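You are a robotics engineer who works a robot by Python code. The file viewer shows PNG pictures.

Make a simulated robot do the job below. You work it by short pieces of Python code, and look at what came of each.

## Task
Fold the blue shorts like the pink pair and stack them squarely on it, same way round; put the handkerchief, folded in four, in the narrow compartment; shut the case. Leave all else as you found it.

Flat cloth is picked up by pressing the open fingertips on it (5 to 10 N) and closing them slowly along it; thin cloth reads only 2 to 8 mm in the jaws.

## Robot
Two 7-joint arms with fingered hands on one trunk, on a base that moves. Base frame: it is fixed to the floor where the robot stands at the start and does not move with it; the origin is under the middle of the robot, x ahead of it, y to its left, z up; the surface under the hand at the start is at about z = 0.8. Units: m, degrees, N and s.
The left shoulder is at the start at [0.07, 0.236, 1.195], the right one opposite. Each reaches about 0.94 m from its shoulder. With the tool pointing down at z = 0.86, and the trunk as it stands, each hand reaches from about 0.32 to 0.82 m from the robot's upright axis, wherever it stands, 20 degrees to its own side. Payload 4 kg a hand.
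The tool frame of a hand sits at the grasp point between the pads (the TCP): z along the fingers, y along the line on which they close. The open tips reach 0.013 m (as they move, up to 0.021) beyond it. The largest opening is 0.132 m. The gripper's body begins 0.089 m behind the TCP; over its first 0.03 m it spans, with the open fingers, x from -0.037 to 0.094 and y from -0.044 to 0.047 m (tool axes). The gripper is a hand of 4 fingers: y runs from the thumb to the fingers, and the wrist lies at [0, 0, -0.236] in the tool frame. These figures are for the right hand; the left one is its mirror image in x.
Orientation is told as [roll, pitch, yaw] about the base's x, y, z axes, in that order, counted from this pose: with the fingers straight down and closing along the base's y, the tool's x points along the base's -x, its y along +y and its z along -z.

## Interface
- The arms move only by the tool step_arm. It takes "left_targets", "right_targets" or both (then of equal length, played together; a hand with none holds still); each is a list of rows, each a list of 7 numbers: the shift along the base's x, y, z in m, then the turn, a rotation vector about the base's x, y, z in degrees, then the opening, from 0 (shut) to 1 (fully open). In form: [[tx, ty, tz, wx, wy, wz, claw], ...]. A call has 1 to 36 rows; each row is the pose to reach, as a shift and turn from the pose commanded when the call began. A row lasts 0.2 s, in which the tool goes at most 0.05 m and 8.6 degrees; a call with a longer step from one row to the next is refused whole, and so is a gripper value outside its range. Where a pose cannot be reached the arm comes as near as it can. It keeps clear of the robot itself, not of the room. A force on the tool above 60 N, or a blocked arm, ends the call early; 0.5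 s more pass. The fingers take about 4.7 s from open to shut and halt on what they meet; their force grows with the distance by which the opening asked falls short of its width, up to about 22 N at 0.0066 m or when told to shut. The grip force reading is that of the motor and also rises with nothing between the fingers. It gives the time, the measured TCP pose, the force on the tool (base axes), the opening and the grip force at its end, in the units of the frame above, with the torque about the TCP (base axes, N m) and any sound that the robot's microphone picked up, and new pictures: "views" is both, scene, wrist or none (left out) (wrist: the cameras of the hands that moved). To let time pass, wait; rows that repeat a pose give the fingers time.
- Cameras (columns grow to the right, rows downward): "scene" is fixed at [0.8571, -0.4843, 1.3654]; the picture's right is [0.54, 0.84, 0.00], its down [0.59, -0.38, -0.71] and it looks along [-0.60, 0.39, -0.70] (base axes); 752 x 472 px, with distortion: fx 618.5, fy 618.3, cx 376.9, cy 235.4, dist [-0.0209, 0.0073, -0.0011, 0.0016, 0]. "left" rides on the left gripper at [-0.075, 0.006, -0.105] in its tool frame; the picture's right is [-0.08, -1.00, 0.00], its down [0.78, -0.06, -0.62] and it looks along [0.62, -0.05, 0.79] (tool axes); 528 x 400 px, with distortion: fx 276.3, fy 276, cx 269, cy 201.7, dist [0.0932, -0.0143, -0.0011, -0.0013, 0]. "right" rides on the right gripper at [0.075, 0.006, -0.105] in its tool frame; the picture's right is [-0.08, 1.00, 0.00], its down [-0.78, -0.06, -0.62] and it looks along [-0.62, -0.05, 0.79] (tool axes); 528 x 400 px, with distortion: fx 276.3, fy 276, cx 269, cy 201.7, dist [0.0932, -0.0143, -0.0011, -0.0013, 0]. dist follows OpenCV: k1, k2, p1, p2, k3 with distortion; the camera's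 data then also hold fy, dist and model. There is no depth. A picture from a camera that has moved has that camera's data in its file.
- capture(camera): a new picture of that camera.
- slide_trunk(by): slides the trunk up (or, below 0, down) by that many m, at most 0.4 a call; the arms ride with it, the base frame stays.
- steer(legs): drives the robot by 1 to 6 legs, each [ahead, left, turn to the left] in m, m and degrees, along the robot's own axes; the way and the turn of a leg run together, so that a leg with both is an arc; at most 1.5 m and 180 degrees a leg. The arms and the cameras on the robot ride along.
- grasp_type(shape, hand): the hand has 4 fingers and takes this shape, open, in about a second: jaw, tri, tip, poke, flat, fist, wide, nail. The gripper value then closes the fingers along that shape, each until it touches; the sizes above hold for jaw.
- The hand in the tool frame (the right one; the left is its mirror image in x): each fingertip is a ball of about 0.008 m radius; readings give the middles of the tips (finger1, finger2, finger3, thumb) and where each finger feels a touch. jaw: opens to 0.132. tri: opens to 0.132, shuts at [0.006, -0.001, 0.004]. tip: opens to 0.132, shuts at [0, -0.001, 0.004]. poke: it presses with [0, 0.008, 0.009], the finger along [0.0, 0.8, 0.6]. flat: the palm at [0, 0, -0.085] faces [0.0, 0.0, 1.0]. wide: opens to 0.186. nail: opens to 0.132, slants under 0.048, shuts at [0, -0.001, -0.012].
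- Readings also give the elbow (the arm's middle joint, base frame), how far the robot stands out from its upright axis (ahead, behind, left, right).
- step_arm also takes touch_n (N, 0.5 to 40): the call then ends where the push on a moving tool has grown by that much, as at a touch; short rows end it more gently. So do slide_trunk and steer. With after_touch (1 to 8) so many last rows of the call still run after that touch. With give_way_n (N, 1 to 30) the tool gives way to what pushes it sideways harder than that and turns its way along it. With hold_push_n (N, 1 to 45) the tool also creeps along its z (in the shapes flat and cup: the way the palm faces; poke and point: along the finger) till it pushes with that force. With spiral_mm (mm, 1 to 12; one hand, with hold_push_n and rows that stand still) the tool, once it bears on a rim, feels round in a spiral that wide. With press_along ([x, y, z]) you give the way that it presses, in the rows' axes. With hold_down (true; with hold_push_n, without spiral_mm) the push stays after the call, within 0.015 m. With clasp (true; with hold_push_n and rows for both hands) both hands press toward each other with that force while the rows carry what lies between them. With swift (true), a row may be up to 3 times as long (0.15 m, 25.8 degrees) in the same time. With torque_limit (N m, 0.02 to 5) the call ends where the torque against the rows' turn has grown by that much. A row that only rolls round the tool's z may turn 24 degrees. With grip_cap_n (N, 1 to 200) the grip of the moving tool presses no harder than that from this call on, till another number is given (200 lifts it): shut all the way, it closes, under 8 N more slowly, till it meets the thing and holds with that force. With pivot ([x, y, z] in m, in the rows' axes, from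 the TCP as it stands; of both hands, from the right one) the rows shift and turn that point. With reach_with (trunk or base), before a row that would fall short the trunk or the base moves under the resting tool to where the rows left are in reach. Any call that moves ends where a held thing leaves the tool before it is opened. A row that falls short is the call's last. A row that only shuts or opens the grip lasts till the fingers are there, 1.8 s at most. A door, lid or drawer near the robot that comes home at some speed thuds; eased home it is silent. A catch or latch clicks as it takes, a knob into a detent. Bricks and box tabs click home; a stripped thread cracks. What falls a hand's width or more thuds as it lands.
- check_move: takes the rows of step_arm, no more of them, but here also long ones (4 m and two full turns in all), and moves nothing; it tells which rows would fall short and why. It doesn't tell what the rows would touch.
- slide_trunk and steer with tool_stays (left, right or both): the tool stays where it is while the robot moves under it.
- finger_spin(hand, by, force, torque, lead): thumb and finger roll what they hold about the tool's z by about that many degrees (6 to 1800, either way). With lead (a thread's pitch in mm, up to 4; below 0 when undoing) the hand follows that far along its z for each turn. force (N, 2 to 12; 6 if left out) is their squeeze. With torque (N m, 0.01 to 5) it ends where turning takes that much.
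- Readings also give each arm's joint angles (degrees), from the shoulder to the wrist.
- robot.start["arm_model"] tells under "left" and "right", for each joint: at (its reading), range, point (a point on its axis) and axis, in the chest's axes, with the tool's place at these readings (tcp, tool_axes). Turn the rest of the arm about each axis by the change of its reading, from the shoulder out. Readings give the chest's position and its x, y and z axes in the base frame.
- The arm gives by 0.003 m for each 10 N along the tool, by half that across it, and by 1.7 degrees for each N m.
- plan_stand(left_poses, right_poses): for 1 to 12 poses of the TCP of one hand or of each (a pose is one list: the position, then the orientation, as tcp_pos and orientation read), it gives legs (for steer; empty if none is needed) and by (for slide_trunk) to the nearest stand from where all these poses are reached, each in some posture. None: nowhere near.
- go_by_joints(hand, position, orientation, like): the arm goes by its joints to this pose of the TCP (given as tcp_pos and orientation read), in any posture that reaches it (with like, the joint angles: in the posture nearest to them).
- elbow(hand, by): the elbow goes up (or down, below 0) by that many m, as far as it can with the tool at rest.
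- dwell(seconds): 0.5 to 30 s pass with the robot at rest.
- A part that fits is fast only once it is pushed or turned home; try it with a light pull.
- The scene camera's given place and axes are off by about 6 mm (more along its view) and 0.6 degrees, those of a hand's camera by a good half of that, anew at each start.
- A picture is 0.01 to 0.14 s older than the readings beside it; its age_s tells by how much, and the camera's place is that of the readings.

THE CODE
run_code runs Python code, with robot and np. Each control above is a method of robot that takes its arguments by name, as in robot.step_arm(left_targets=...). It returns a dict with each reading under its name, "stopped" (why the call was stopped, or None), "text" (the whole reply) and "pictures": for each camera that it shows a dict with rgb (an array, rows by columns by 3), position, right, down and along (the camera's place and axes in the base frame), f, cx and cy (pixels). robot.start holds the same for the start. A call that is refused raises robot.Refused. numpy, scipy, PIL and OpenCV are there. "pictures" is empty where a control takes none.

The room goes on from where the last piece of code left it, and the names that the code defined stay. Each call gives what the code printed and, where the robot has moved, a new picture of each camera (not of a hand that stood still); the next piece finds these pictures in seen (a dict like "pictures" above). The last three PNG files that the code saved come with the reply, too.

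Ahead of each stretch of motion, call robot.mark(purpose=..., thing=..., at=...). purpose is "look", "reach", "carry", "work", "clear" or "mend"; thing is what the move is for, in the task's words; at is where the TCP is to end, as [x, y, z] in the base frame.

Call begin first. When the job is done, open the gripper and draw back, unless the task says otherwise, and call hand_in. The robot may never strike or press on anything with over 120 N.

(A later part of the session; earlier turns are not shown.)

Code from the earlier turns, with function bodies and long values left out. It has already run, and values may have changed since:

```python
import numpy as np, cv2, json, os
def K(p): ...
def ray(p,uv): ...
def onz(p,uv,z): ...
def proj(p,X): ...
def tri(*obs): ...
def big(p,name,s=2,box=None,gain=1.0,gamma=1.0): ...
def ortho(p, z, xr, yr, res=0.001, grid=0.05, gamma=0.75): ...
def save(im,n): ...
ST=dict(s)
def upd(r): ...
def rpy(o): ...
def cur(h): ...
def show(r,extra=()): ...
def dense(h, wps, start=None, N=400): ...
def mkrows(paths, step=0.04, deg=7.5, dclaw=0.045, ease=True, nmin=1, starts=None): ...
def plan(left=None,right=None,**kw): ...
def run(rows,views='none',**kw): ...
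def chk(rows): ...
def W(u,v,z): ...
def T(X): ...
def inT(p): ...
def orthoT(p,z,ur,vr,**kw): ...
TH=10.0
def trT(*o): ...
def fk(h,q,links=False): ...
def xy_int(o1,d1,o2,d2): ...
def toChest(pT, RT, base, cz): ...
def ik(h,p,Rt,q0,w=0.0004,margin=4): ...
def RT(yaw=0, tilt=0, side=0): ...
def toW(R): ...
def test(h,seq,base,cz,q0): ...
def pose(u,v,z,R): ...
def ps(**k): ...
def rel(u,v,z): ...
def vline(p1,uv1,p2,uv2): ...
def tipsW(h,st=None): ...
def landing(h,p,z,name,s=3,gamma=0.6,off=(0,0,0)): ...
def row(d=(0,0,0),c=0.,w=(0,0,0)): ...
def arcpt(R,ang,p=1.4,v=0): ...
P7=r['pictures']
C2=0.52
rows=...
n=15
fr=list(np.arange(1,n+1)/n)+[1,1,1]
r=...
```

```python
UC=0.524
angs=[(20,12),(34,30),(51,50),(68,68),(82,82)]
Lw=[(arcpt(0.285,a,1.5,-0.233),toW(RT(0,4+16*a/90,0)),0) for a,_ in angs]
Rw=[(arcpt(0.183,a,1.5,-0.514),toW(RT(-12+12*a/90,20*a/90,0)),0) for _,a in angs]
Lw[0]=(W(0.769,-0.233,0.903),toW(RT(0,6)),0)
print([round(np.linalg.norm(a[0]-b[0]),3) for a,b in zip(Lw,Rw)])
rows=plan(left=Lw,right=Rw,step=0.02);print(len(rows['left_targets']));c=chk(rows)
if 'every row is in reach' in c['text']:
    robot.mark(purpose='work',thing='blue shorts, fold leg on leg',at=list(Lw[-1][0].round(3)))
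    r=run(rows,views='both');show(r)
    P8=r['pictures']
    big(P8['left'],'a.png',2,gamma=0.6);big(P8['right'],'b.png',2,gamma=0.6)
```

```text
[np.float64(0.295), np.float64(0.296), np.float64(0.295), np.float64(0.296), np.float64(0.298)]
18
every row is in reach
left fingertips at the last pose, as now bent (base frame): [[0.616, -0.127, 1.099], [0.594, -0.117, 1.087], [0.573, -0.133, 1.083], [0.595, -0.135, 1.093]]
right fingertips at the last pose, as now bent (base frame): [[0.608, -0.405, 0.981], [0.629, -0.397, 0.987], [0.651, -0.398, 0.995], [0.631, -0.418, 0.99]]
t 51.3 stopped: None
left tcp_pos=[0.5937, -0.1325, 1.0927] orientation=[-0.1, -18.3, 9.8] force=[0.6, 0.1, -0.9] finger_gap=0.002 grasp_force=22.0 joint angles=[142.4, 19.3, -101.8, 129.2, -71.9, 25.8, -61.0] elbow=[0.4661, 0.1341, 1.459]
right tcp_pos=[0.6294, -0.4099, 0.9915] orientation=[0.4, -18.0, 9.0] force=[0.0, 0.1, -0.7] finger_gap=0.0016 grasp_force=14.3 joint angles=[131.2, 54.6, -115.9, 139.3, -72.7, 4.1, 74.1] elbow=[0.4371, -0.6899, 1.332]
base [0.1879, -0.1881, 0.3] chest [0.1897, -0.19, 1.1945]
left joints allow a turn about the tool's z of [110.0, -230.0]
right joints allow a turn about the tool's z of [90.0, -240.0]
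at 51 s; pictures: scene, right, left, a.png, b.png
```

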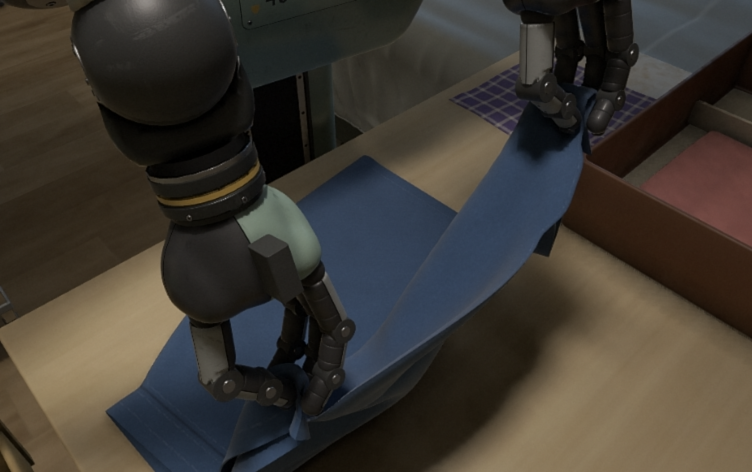

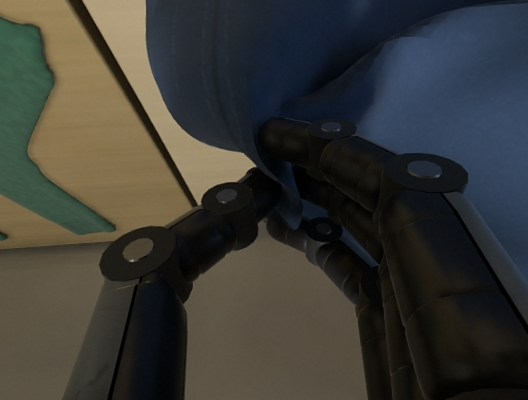

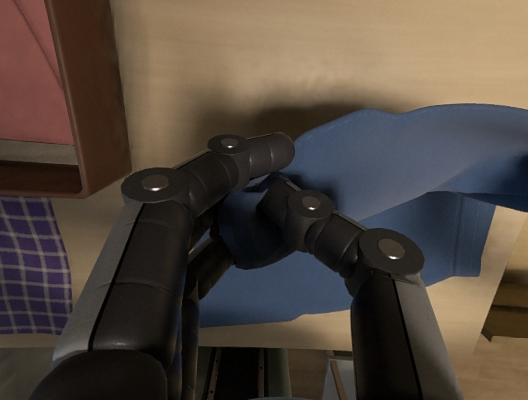

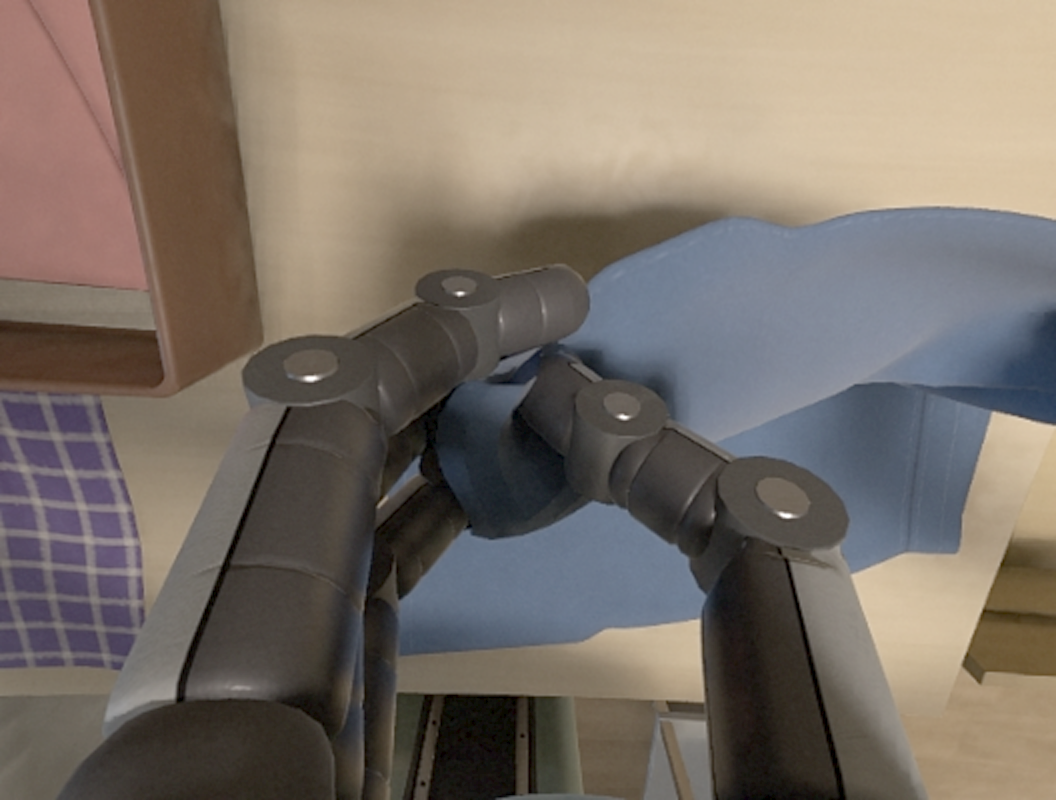

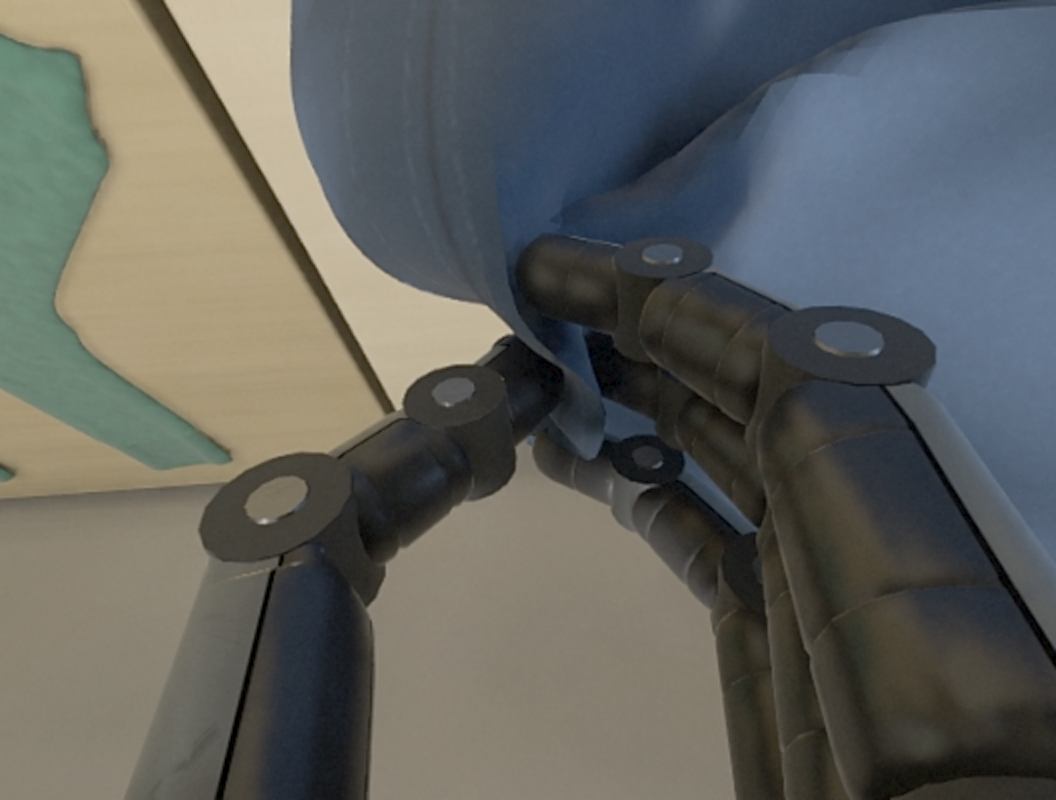

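```python
print(ST['left_fingertips'],ST['right_fingertips'])
S8=P8['scene']
print('near hem',T(onz(S8,(367,155),0.805)).round(3),'near waist',T(onz(S8,(107,411),0.81)).round(3),T(onz(S8,(143,386),0.81)).round(3))
print('left cam near waist',T(onz(P8['left'],(479,276),0.81)).round(3),'notch',T(onz(P8['left'],(298,316),0.805)).round(3))
qL=ST['left_joint angles'];qR=ST['right_joint angles']
for base in[(-0.25,-0.22,-10),(-0.27,-0.27,-10)]:
    print(base)
    test('left',[((0.51,-0.233,1.09),RT(0,18)),((0.36,-0.233,0.96),RT(0,38)),((0.22,-0.233,0.84),RT(0,50))],base,1.195,qL)
    test('right',[((0.50,-0.514,0.99),RT(0,18)),((0.42,-0.514,0.92),RT(5,38)),((0.335,-0.514,0.85),RT(10,50))],base,1.195,qR)
    test('left',[((0.47,-0.335,0.817),RT(0,0))],base,1.195,qL)
big(S8,'a.png',3,box=(90,60,620,472),gamma=0.6)
```

```text
[[-0.0231, -0.0002, 0.0008], [-0.0002, 0.016, 0.0061], [0.0232, 0.0031, 0.0022], [-0.0001, -0.0022, -0.0007]] [[0.0226, 0.0032, 0.0031], [0.0003, 0.0137, 0.0056], [-0.0231, 0.0021, 0.0013], [-0.0002, -0.0059, 0.0004]]
near hem [ 0.202 -0.132  0.805] near waist [ 0.344 -0.61   0.81 ] [ 0.342 -0.57   0.81 ]
left cam near waist [ 0.343 -0.61   0.81 ] notch [ 0.234 -0.317  0.805]
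(-0.25, -0.22, -10)
left [ 0.51 -0.23  1.09] err 0.000 0.0 [ 121.   -2. -135.   46.  -67.   39. -121.] elbow [0.37 0.21 1.36]
left [ 0.36 -0.23  0.96] err 0.000 0.0 [ 119.   15. -121.  112.  -68.  -19.  -76.] elbow [0.37 0.3  1.35]
left [ 0.22 -0.23  0.84] err 0.003 1.8 [ 110.  -19. -137.  126.  -80.  -37.  -20.] elbow [0.38 0.1  1.28]
right [ 0.5  -0.51  0.99] err 0.000 0.0 [ 112.    5. -138.   45.  -51.   37.   42.] elbow [ 0.4  -0.24  1.3 ]
right [ 0.42 -0.51  0.92] err 0.000 0.0 [ 117.   29. -138.   97.  -33.  -12.   51.] elbow [ 0.36 -0.38  1.32]
right [ 0.34 -0.51  0.85] err 0.000 0.0 [ 108.   40. -143.  116.  -13.  -43.   33.] elbow [ 0.34 -0.44  1.26]
left [ 0.47 -0.34  0.82] err 0.014 5.9 [  89.  -17. -143.   22.  -56.   45. -114.] elbow [0.39 0.12 1.17]
(-0.27, -0.27, -10)
left [ 0.51 -0.23  1.09] err 0.000 0.0 [ 123.    2. -143.   49.  -59.   43. -119.] elbow [0.37 0.23 1.37]
left [ 0.36 -0.23  0.96] err 0.000 0.0 [ 125.   20. -131.  114.  -58.  -18.  -81.] elbow [0.35 0.33 1.37]
left [ 0.22 -0.23  0.84] err 0.001 0.5 [ 109.  -14. -143.  130.  -80.  -43.  -18.] elbow [0.39 0.13 1.28]
right [ 0.5  -0.51  0.99] err 0.000 0.0 [ 108.   -5. -143.   33.  -51.   44.   45.] elbow [ 0.4  -0.19  1.28]
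right [ 0.42 -0.51  0.92] err 0.000 0.0 [ 116.   20. -137.   93.  -33.  -11.   58.] elbow [ 0.38 -0.33  1.32]
right [ 0.34 -0.51  0.85] err 0.000 0.0 [ 109.   28. -143.  113.  -19.  -44.   47.] elbow [ 0.37 -0.38  1.28]
left [ 0.47 -0.34  0.82] err 0.012 5.3 [  89.  -12. -143.   21.  -57.   45. -119.] elbow [0.4  0.15 1.17]
at 51 s; pictures: a.png
```

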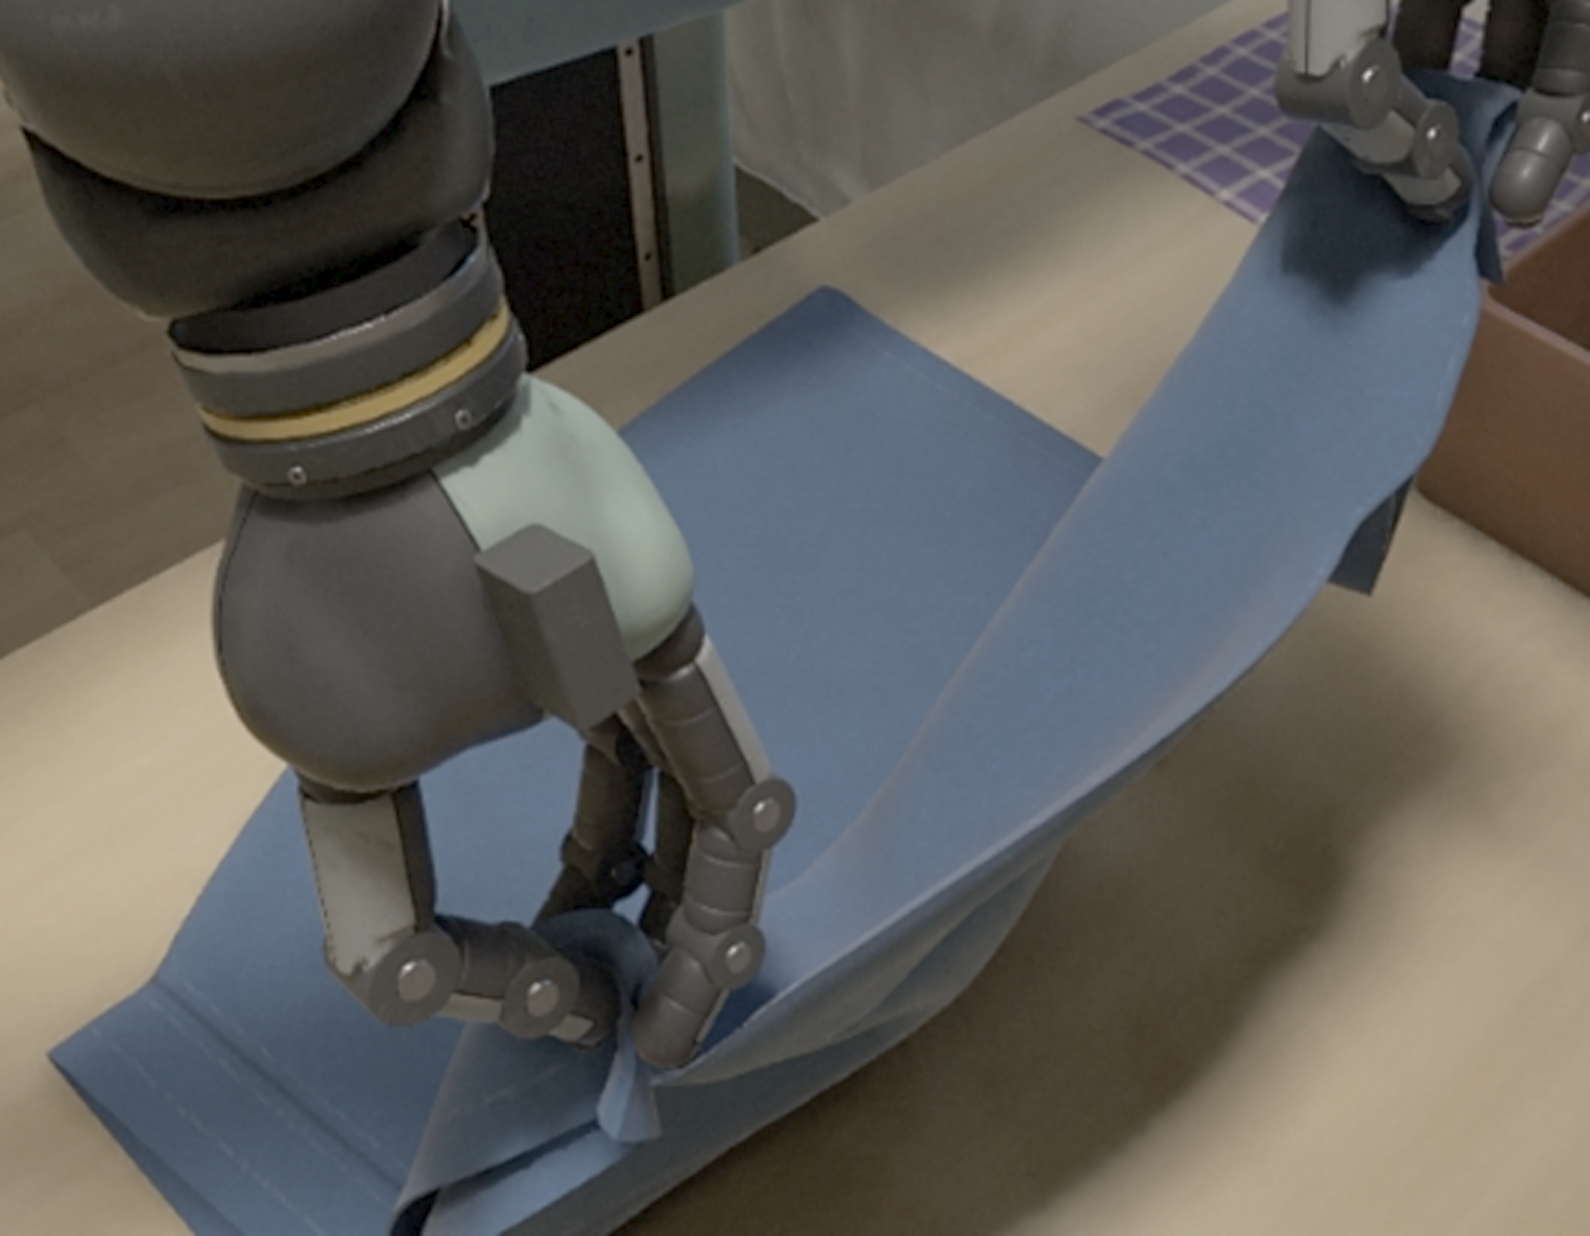

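```python
def leg(du,dv,turn=0):
    hd=np.radians(ST['robot x, y, heading'][2]+turn/2);d=W(du,dv,0)
    k=1 if turn==0 else np.radians(turn/2)/np.sin(np.radians(turn/2))
    return [float(k*(d[0]*np.cos(hd)+d[1]*np.sin(hd))),float(k*(-d[0]*np.sin(hd)+d[1]*np.cos(hd))),float(turn)]
def baseT(): b=ST['robot x, y, heading'];return np.r_[T([b[0],b[1],0])[:2],b[2]-TH].round(3)
robot.mark(purpose='work',thing='blue shorts, fold leg on leg',at=list(W(0.51,-0.233,1.093).round(3)))
r=upd(robot.steer(legs=[leg(-0.05,0)]));show(r)
if r['stopped'] is None:
    r=upd(robot.steer(legs=[leg(-0.34,-0.01)],tool_stays='both'));show(r)
print(baseT(),T(cur('left')[0]),T(cur('right')[0]))
```

```text
t 53.1 stopped: None
left tcp_pos=[0.543, -0.1415, 1.0928] orientation=[-0.1, -18.3, 9.8] force=[0.7, 0.0, -0.8] finger_gap=0.002 grasp_force=21.9 joint angles=[142.4, 19.3, -101.8, 129.1, -71.9, 25.7, -61.1] elbow=[0.416, 0.1249, 1.4591]
right tcp_pos=[0.5784, -0.4187, 0.9914] orientation=[0.5, -18.3, 9.0] force=[0.0, 0.3, -0.6] finger_gap=0.0016 grasp_force=13.7 joint angles=[131.1, 54.8, -115.9, 139.5, -72.6, 3.7, 74.1] elbow=[0.3859, -0.699, 1.3309]
base [0.1361, -0.1974, 0.5] chest [0.1381, -0.1992, 1.1945]
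t 60.7 stopped: None
left tcp_pos=[0.5473, -0.1397, 1.0924] orientation=[-0.2, -18.1, 10.0] force=[0.1, 0.3, -0.8] finger_gap=0.002 grasp_force=21.8 joint angles=[124.3, 2.3, -132.3, 54.1, -66.6, 35.2, -118.0] elbow=[0.1729, -0.0371, 1.3741]
right tcp_pos=[0.5829, -0.4173, 0.9915] orientation=[0.2, -18.2, 9.1] force=[0.0, 0.0, -0.4] finger_gap=0.0016 grasp_force=14.5 joint angles=[110.6, 10.5, -123.2, 50.2, -62.8, 24.2, 36.7] elbow=[0.208, -0.536, 1.3009]
base [-0.1962, -0.2687, 0.3] chest [-0.1887, -0.2664, 1.1952]
[-0.24  -0.231 -9.7  ] [ 0.51472663 -0.23261529  1.0924    ] [ 0.50158105 -0.5121798   0.9915    ]
at 61 s; pictures: scene, right, left
```

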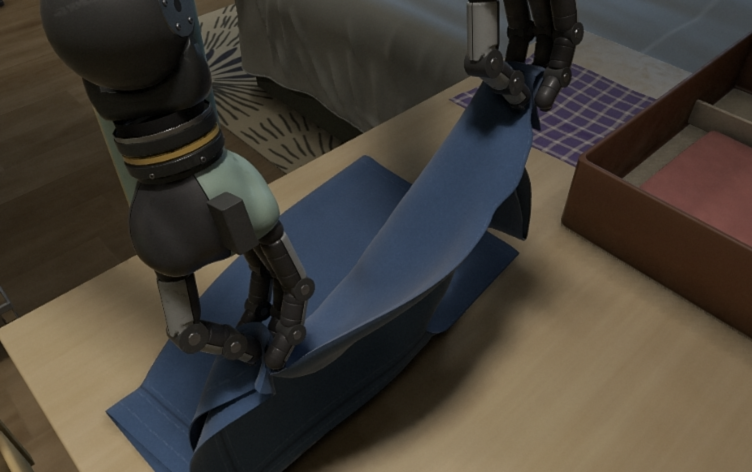

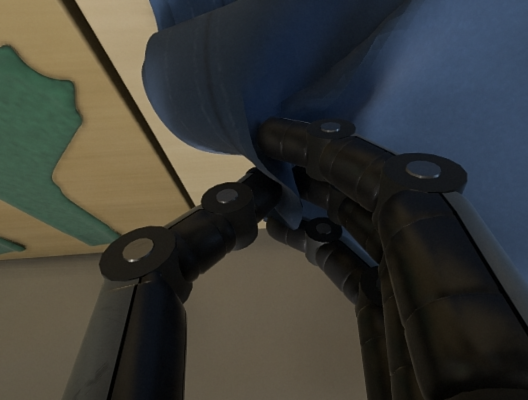

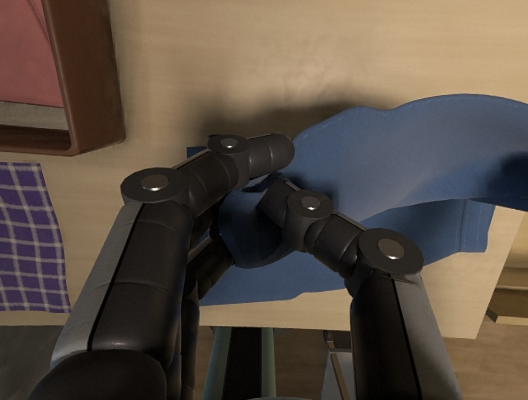

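```python
P9=dict(seen)
big(P9['scene'],'a.png',3,box=(90,40,620,472),gamma=0.55)
save(orthoT(P9['scene'],0.805,(0.1,0.7),(-0.7,0.1),res=0.0007,gamma=0.6),'b.png')
for z in(0.805,0.83,0.86,0.89): print(z,T(onz(P9['scene'],(528,238),z)).round(3),T(onz(P9['scene'],(432,333),z)).round(3))
```

```text
0.805 [ 0.474 -0.098  0.805] [ 0.495 -0.298  0.805]
0.83 [ 0.487 -0.121  0.83 ] [ 0.507 -0.313  0.83 ]
0.86 [ 0.502 -0.149  0.86 ] [ 0.521 -0.33   0.86 ]
0.89 [ 0.518 -0.178  0.89 ] [ 0.535 -0.348  0.89 ]
at 61 s; pictures: a.png, b.png
```

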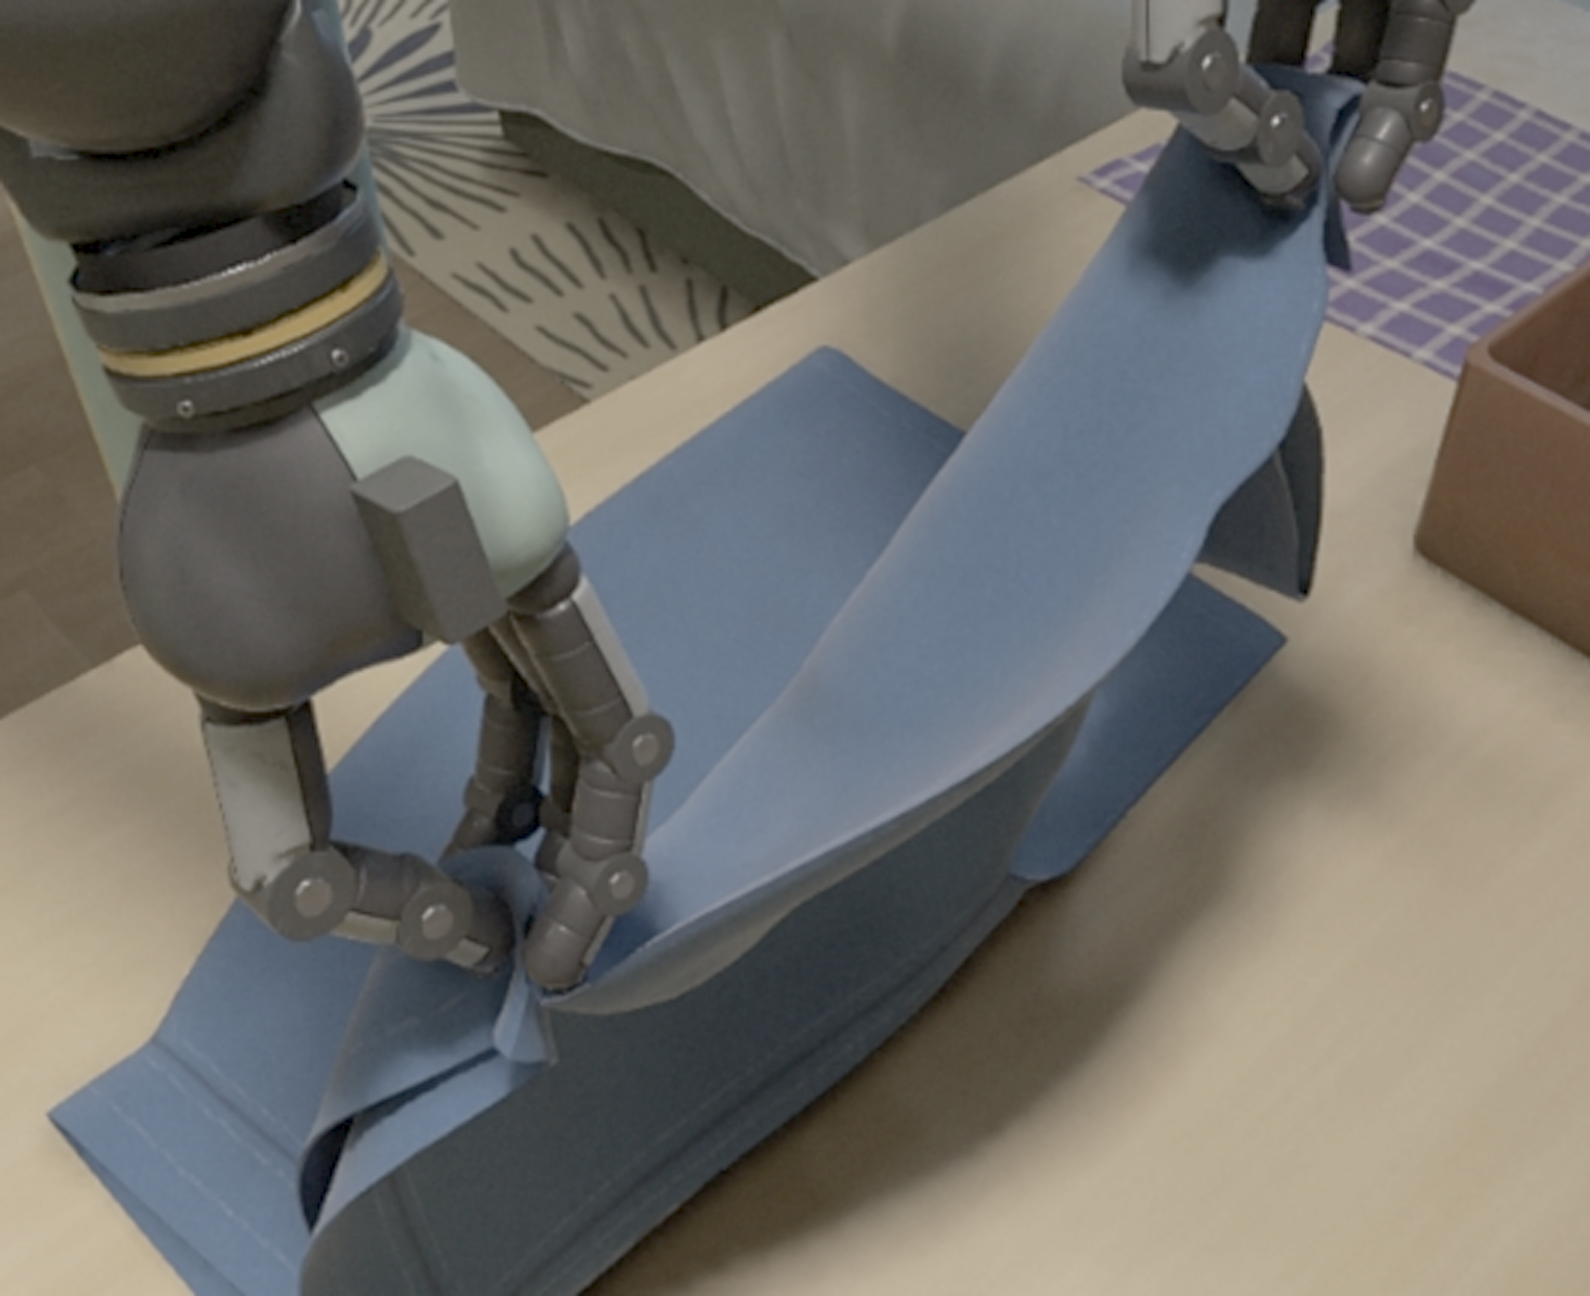

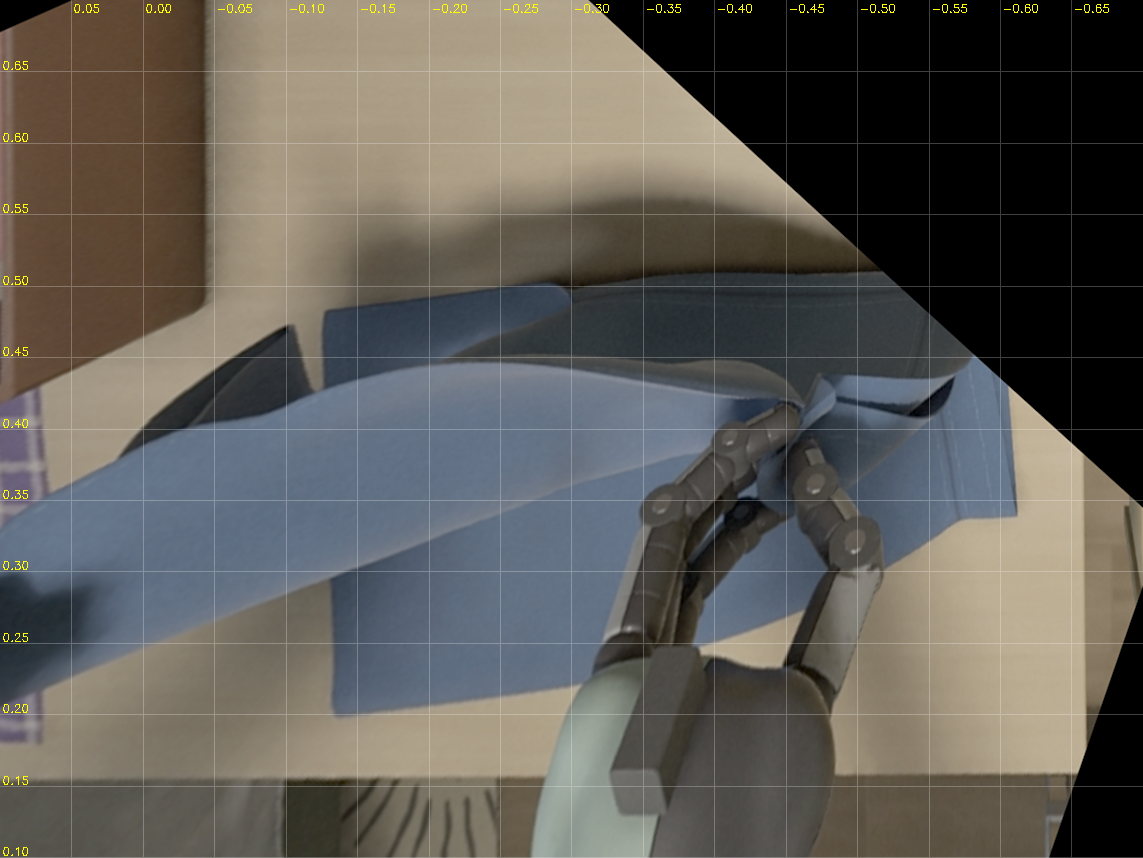

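```python
Lw=[(W(u,v,z),toW(RT(0,t)),0) for u,v,z,t in[(0.47,-0.234,1.015,31),(0.41,-0.235,0.955,43),(0.345,-0.236,0.902,53),(0.30,-0.236,0.865,58)]]
Rw=[(W(u,v,z),toW(RT(y,t)),0) for u,v,z,t,y in[(0.485,-0.513,0.938,31,0),(0.455,-0.514,0.90,43,1),(0.42,-0.514,0.876,53,2),(0.397,-0.514,0.865,58,3)]]
rows=plan(left=Lw,right=Rw,step=0.02,deg=4);print(len(rows['left_targets']));c=chk(rows)
c2=chk(plan(left=Lw+[(W(0.25,-0.236,0.845),toW(RT(0,60)),0)],right=Rw+[(W(0.36,-0.514,0.858),toW(RT(3,60)),0)],step=0.03))
```

```text
17
every row is in reach
left fingertips at the last pose, as now bent (base frame): [[0.349, -0.178, 0.884], [0.338, -0.164, 0.862], [0.325, -0.179, 0.844], [0.336, -0.182, 0.865]]
right fingertips at the last pose, as now bent (base frame): [[0.47, -0.438, 0.844], [0.482, -0.423, 0.861], [0.493, -0.432, 0.883], [0.482, -0.444, 0.865]]
left hand would fall short: row 12, 13, 14 (row 12: the arm would meet the robot's body; short by 0.004 m and 0.0 degrees; another posture of the arm reaches the last pose; with reach_with the robot looks for a place from which the rows are in reach)
left fingertips at the last pose, as now bent (base frame): [[0.299, -0.187, 0.864], [0.289, -0.173, 0.842], [0.277, -0.188, 0.824], [0.287, -0.191, 0.845]]
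right fingertips at the last pose, as now bent (base frame): [[0.434, -0.444, 0.836], [0.445, -0.43, 0.854], [0.455, -0.439, 0.877], [0.445, -0.45, 0.858]]
at 62 s; pictures: scene
```

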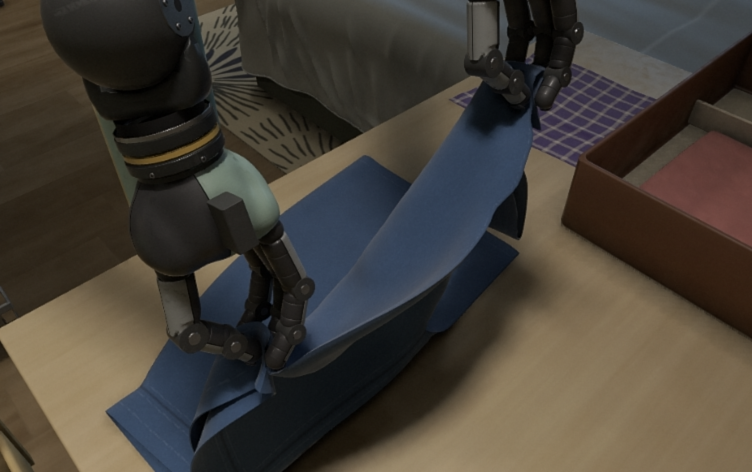

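```python
robot.mark(purpose='work',thing='blue shorts, fold leg on leg',at=list(Lw[-1][0].round(3)))
r=run(rows,views='both');show(r)
P10=r['pictures']
big(P10['scene'],'a.png',3,box=(60,60,590,472),gamma=0.55)
save(orthoT(P10['scene'],0.812,(0.1,0.7),(-0.7,0.1),res=0.0007,gamma=0.6),'b.png')
```

```text
t 65.6 stopped: None
left tcp_pos=[0.3363, -0.1807, 0.8652] orientation=[0.2, -58.3, 9.8] force=[0.6, 0.5, -0.5] finger_gap=0.0016 grasp_force=22.1 joint angles=[109.7, -18.9, -141.9, 121.0, -84.5, -42.0, -19.0] elbow=[0.1871, -0.1578, 1.2811]
right tcp_pos=[0.4794, -0.4379, 0.8653] orientation=[-4.6, -58.0, 15.5] force=[1.3, -0.5, -0.2] finger_gap=0.0013 grasp_force=13.6 joint angles=[91.9, 47.5, -123.7, 111.3, -6.0, -48.0, 19.3] elbow=[0.1329, -0.738, 1.1859]
base [-0.1961, -0.2687, 0.3] chest [-0.1903, -0.2677, 1.1946]
left joints allow a turn about the tool's z of [30.0, -190.0]
right joints allow a turn about the tool's z of [270.0, -210.0]
at 66 s; pictures: scene, right, left, a.png, b.png
```

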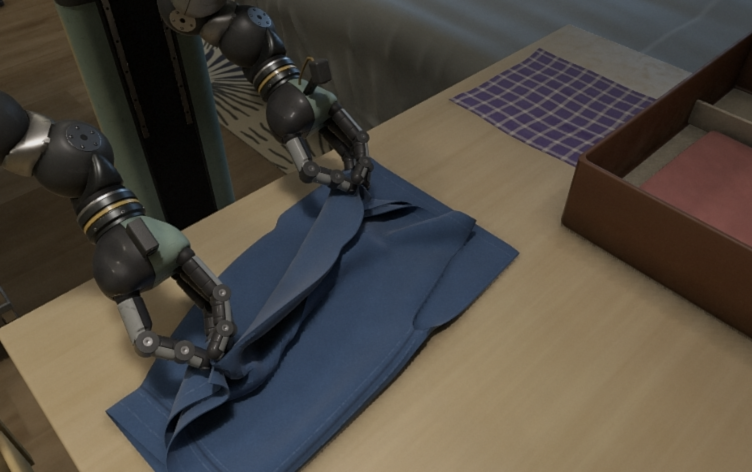

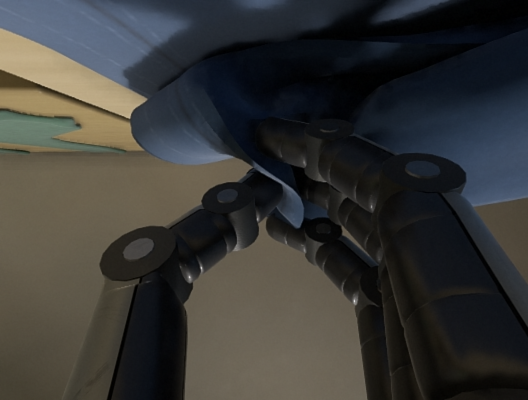

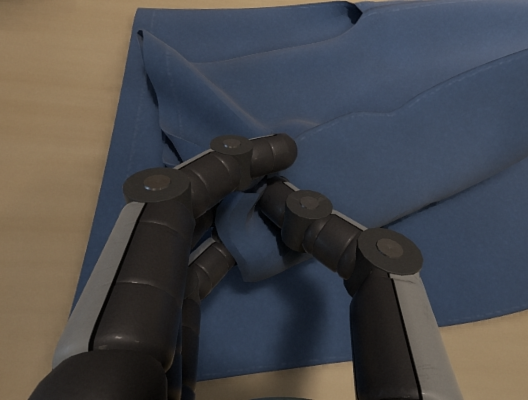

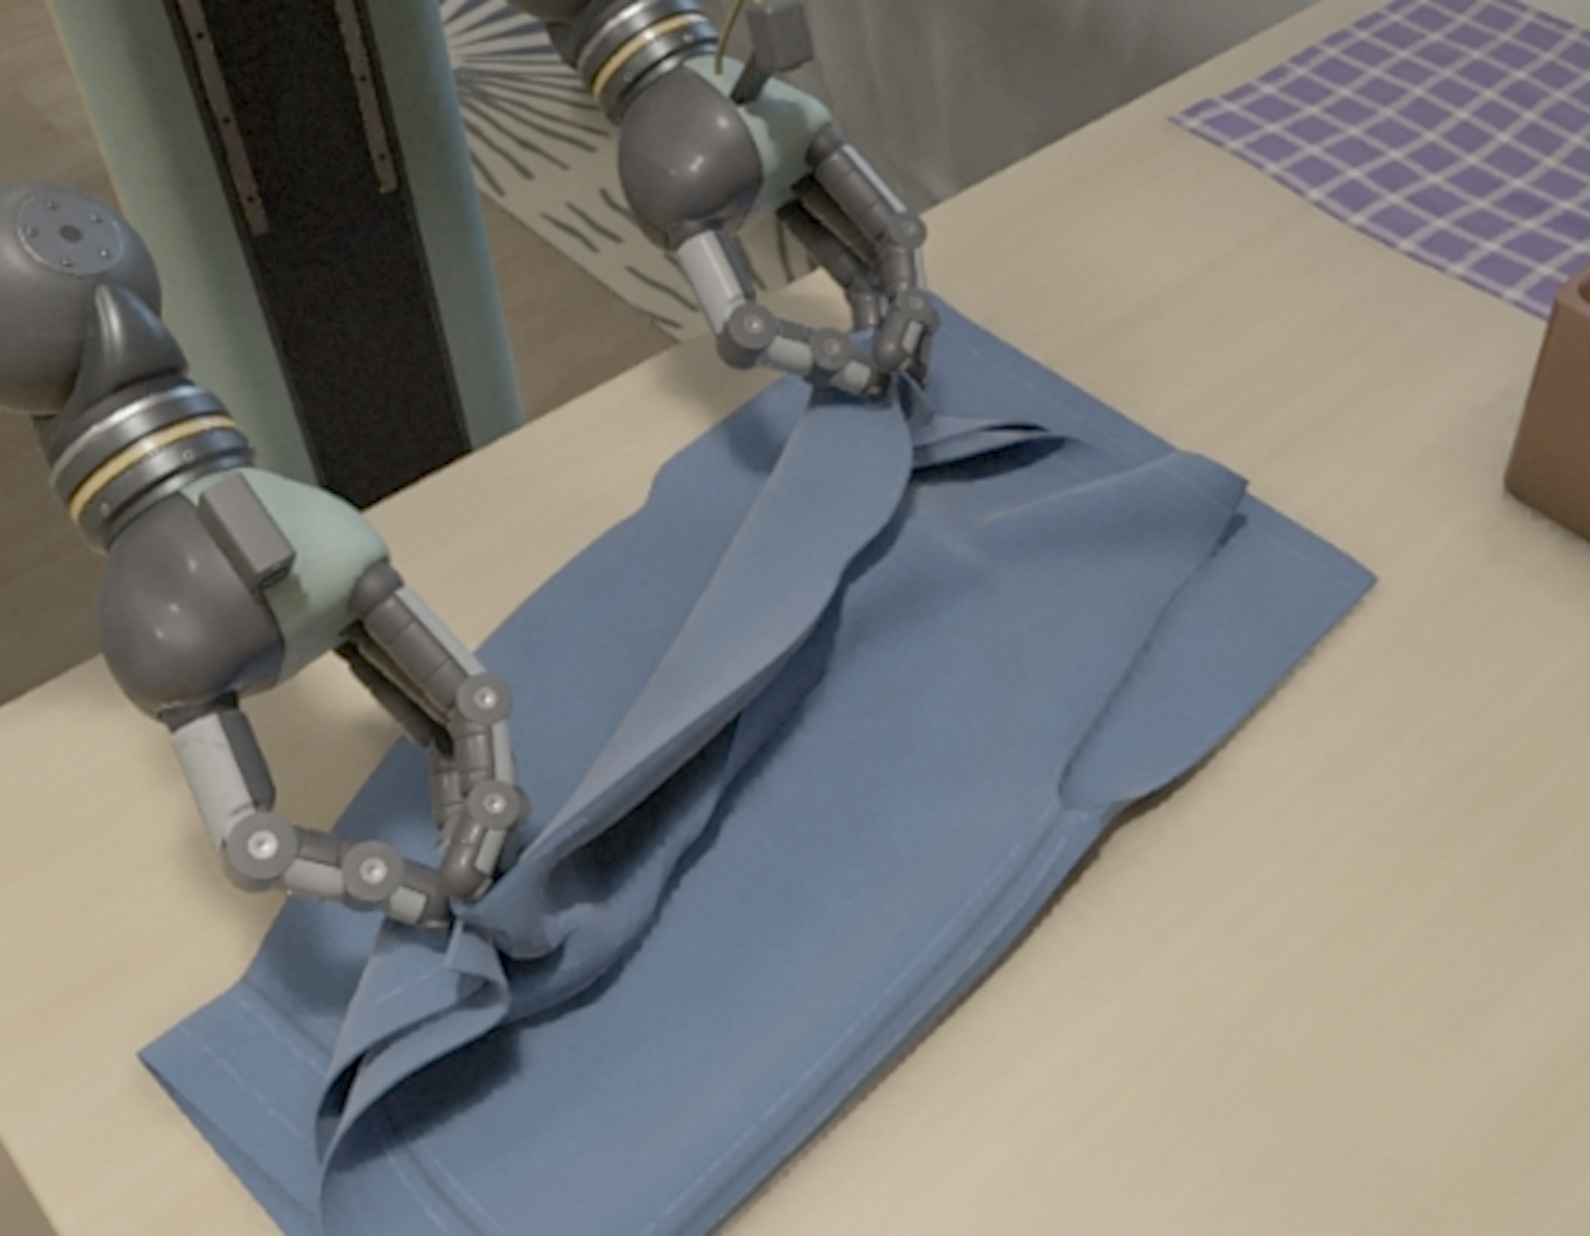

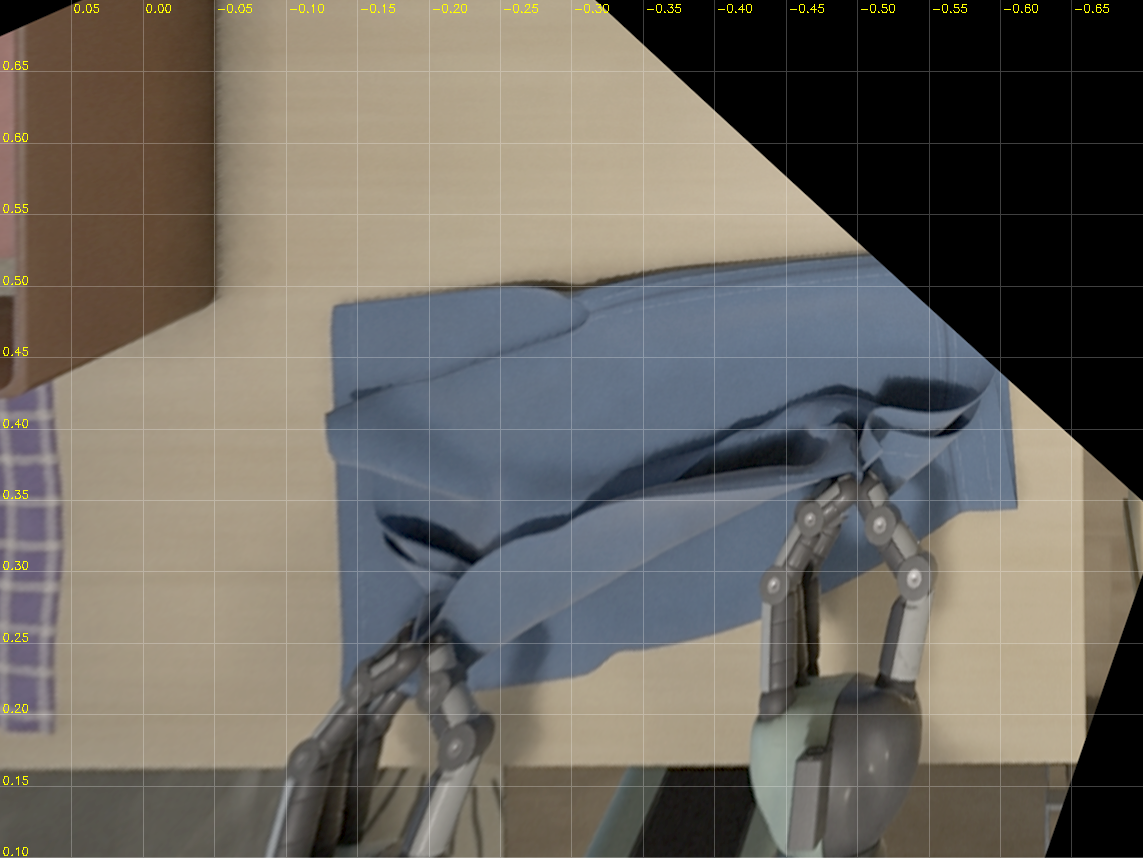

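```python
S10=P10['scene'];L10=P10['left']
save(orthoT(L10,0.815,(0.15,0.6),(-0.6,-0.05),res=0.0005,gamma=0.6),'a.png')
big(L10,'b.png',3,box=(100,0,528,220),gamma=0.5)
big(S10,'c.png',6,box=(270,280,490,472),gamma=0.5)
print('top inner corner',trT((S10,(60+1247/3,60+483/3)),(L10,(139,31))))
print('bottom inner corner',trT((S10,(518,253)),(L10,(137,8))))
print('crotch',trT((S10,(60+1063/3,60+797/3)),(L10,(361,13))))
print('notch of lip',trT((S10,(60+842/3,60+575/3)),(L10,(396,112))))
```

```text
top inner corner (array([ 0.4238, -0.1456,  0.8313]), [np.float64(0.5), np.float64(1.2)])
bottom inner corner (array([ 0.4809, -0.1244,  0.8023]), [np.float64(1.1), np.float64(2.1)])
crotch (array([ 0.481 , -0.3107,  0.8169]), [np.float64(1.4), np.float64(1.9)])
notch of lip (array([ 0.3615, -0.3141,  0.8456]), [np.float64(1.5), np.float64(3.0)])
at 66 s; pictures: a.png, b.png, c.png
```

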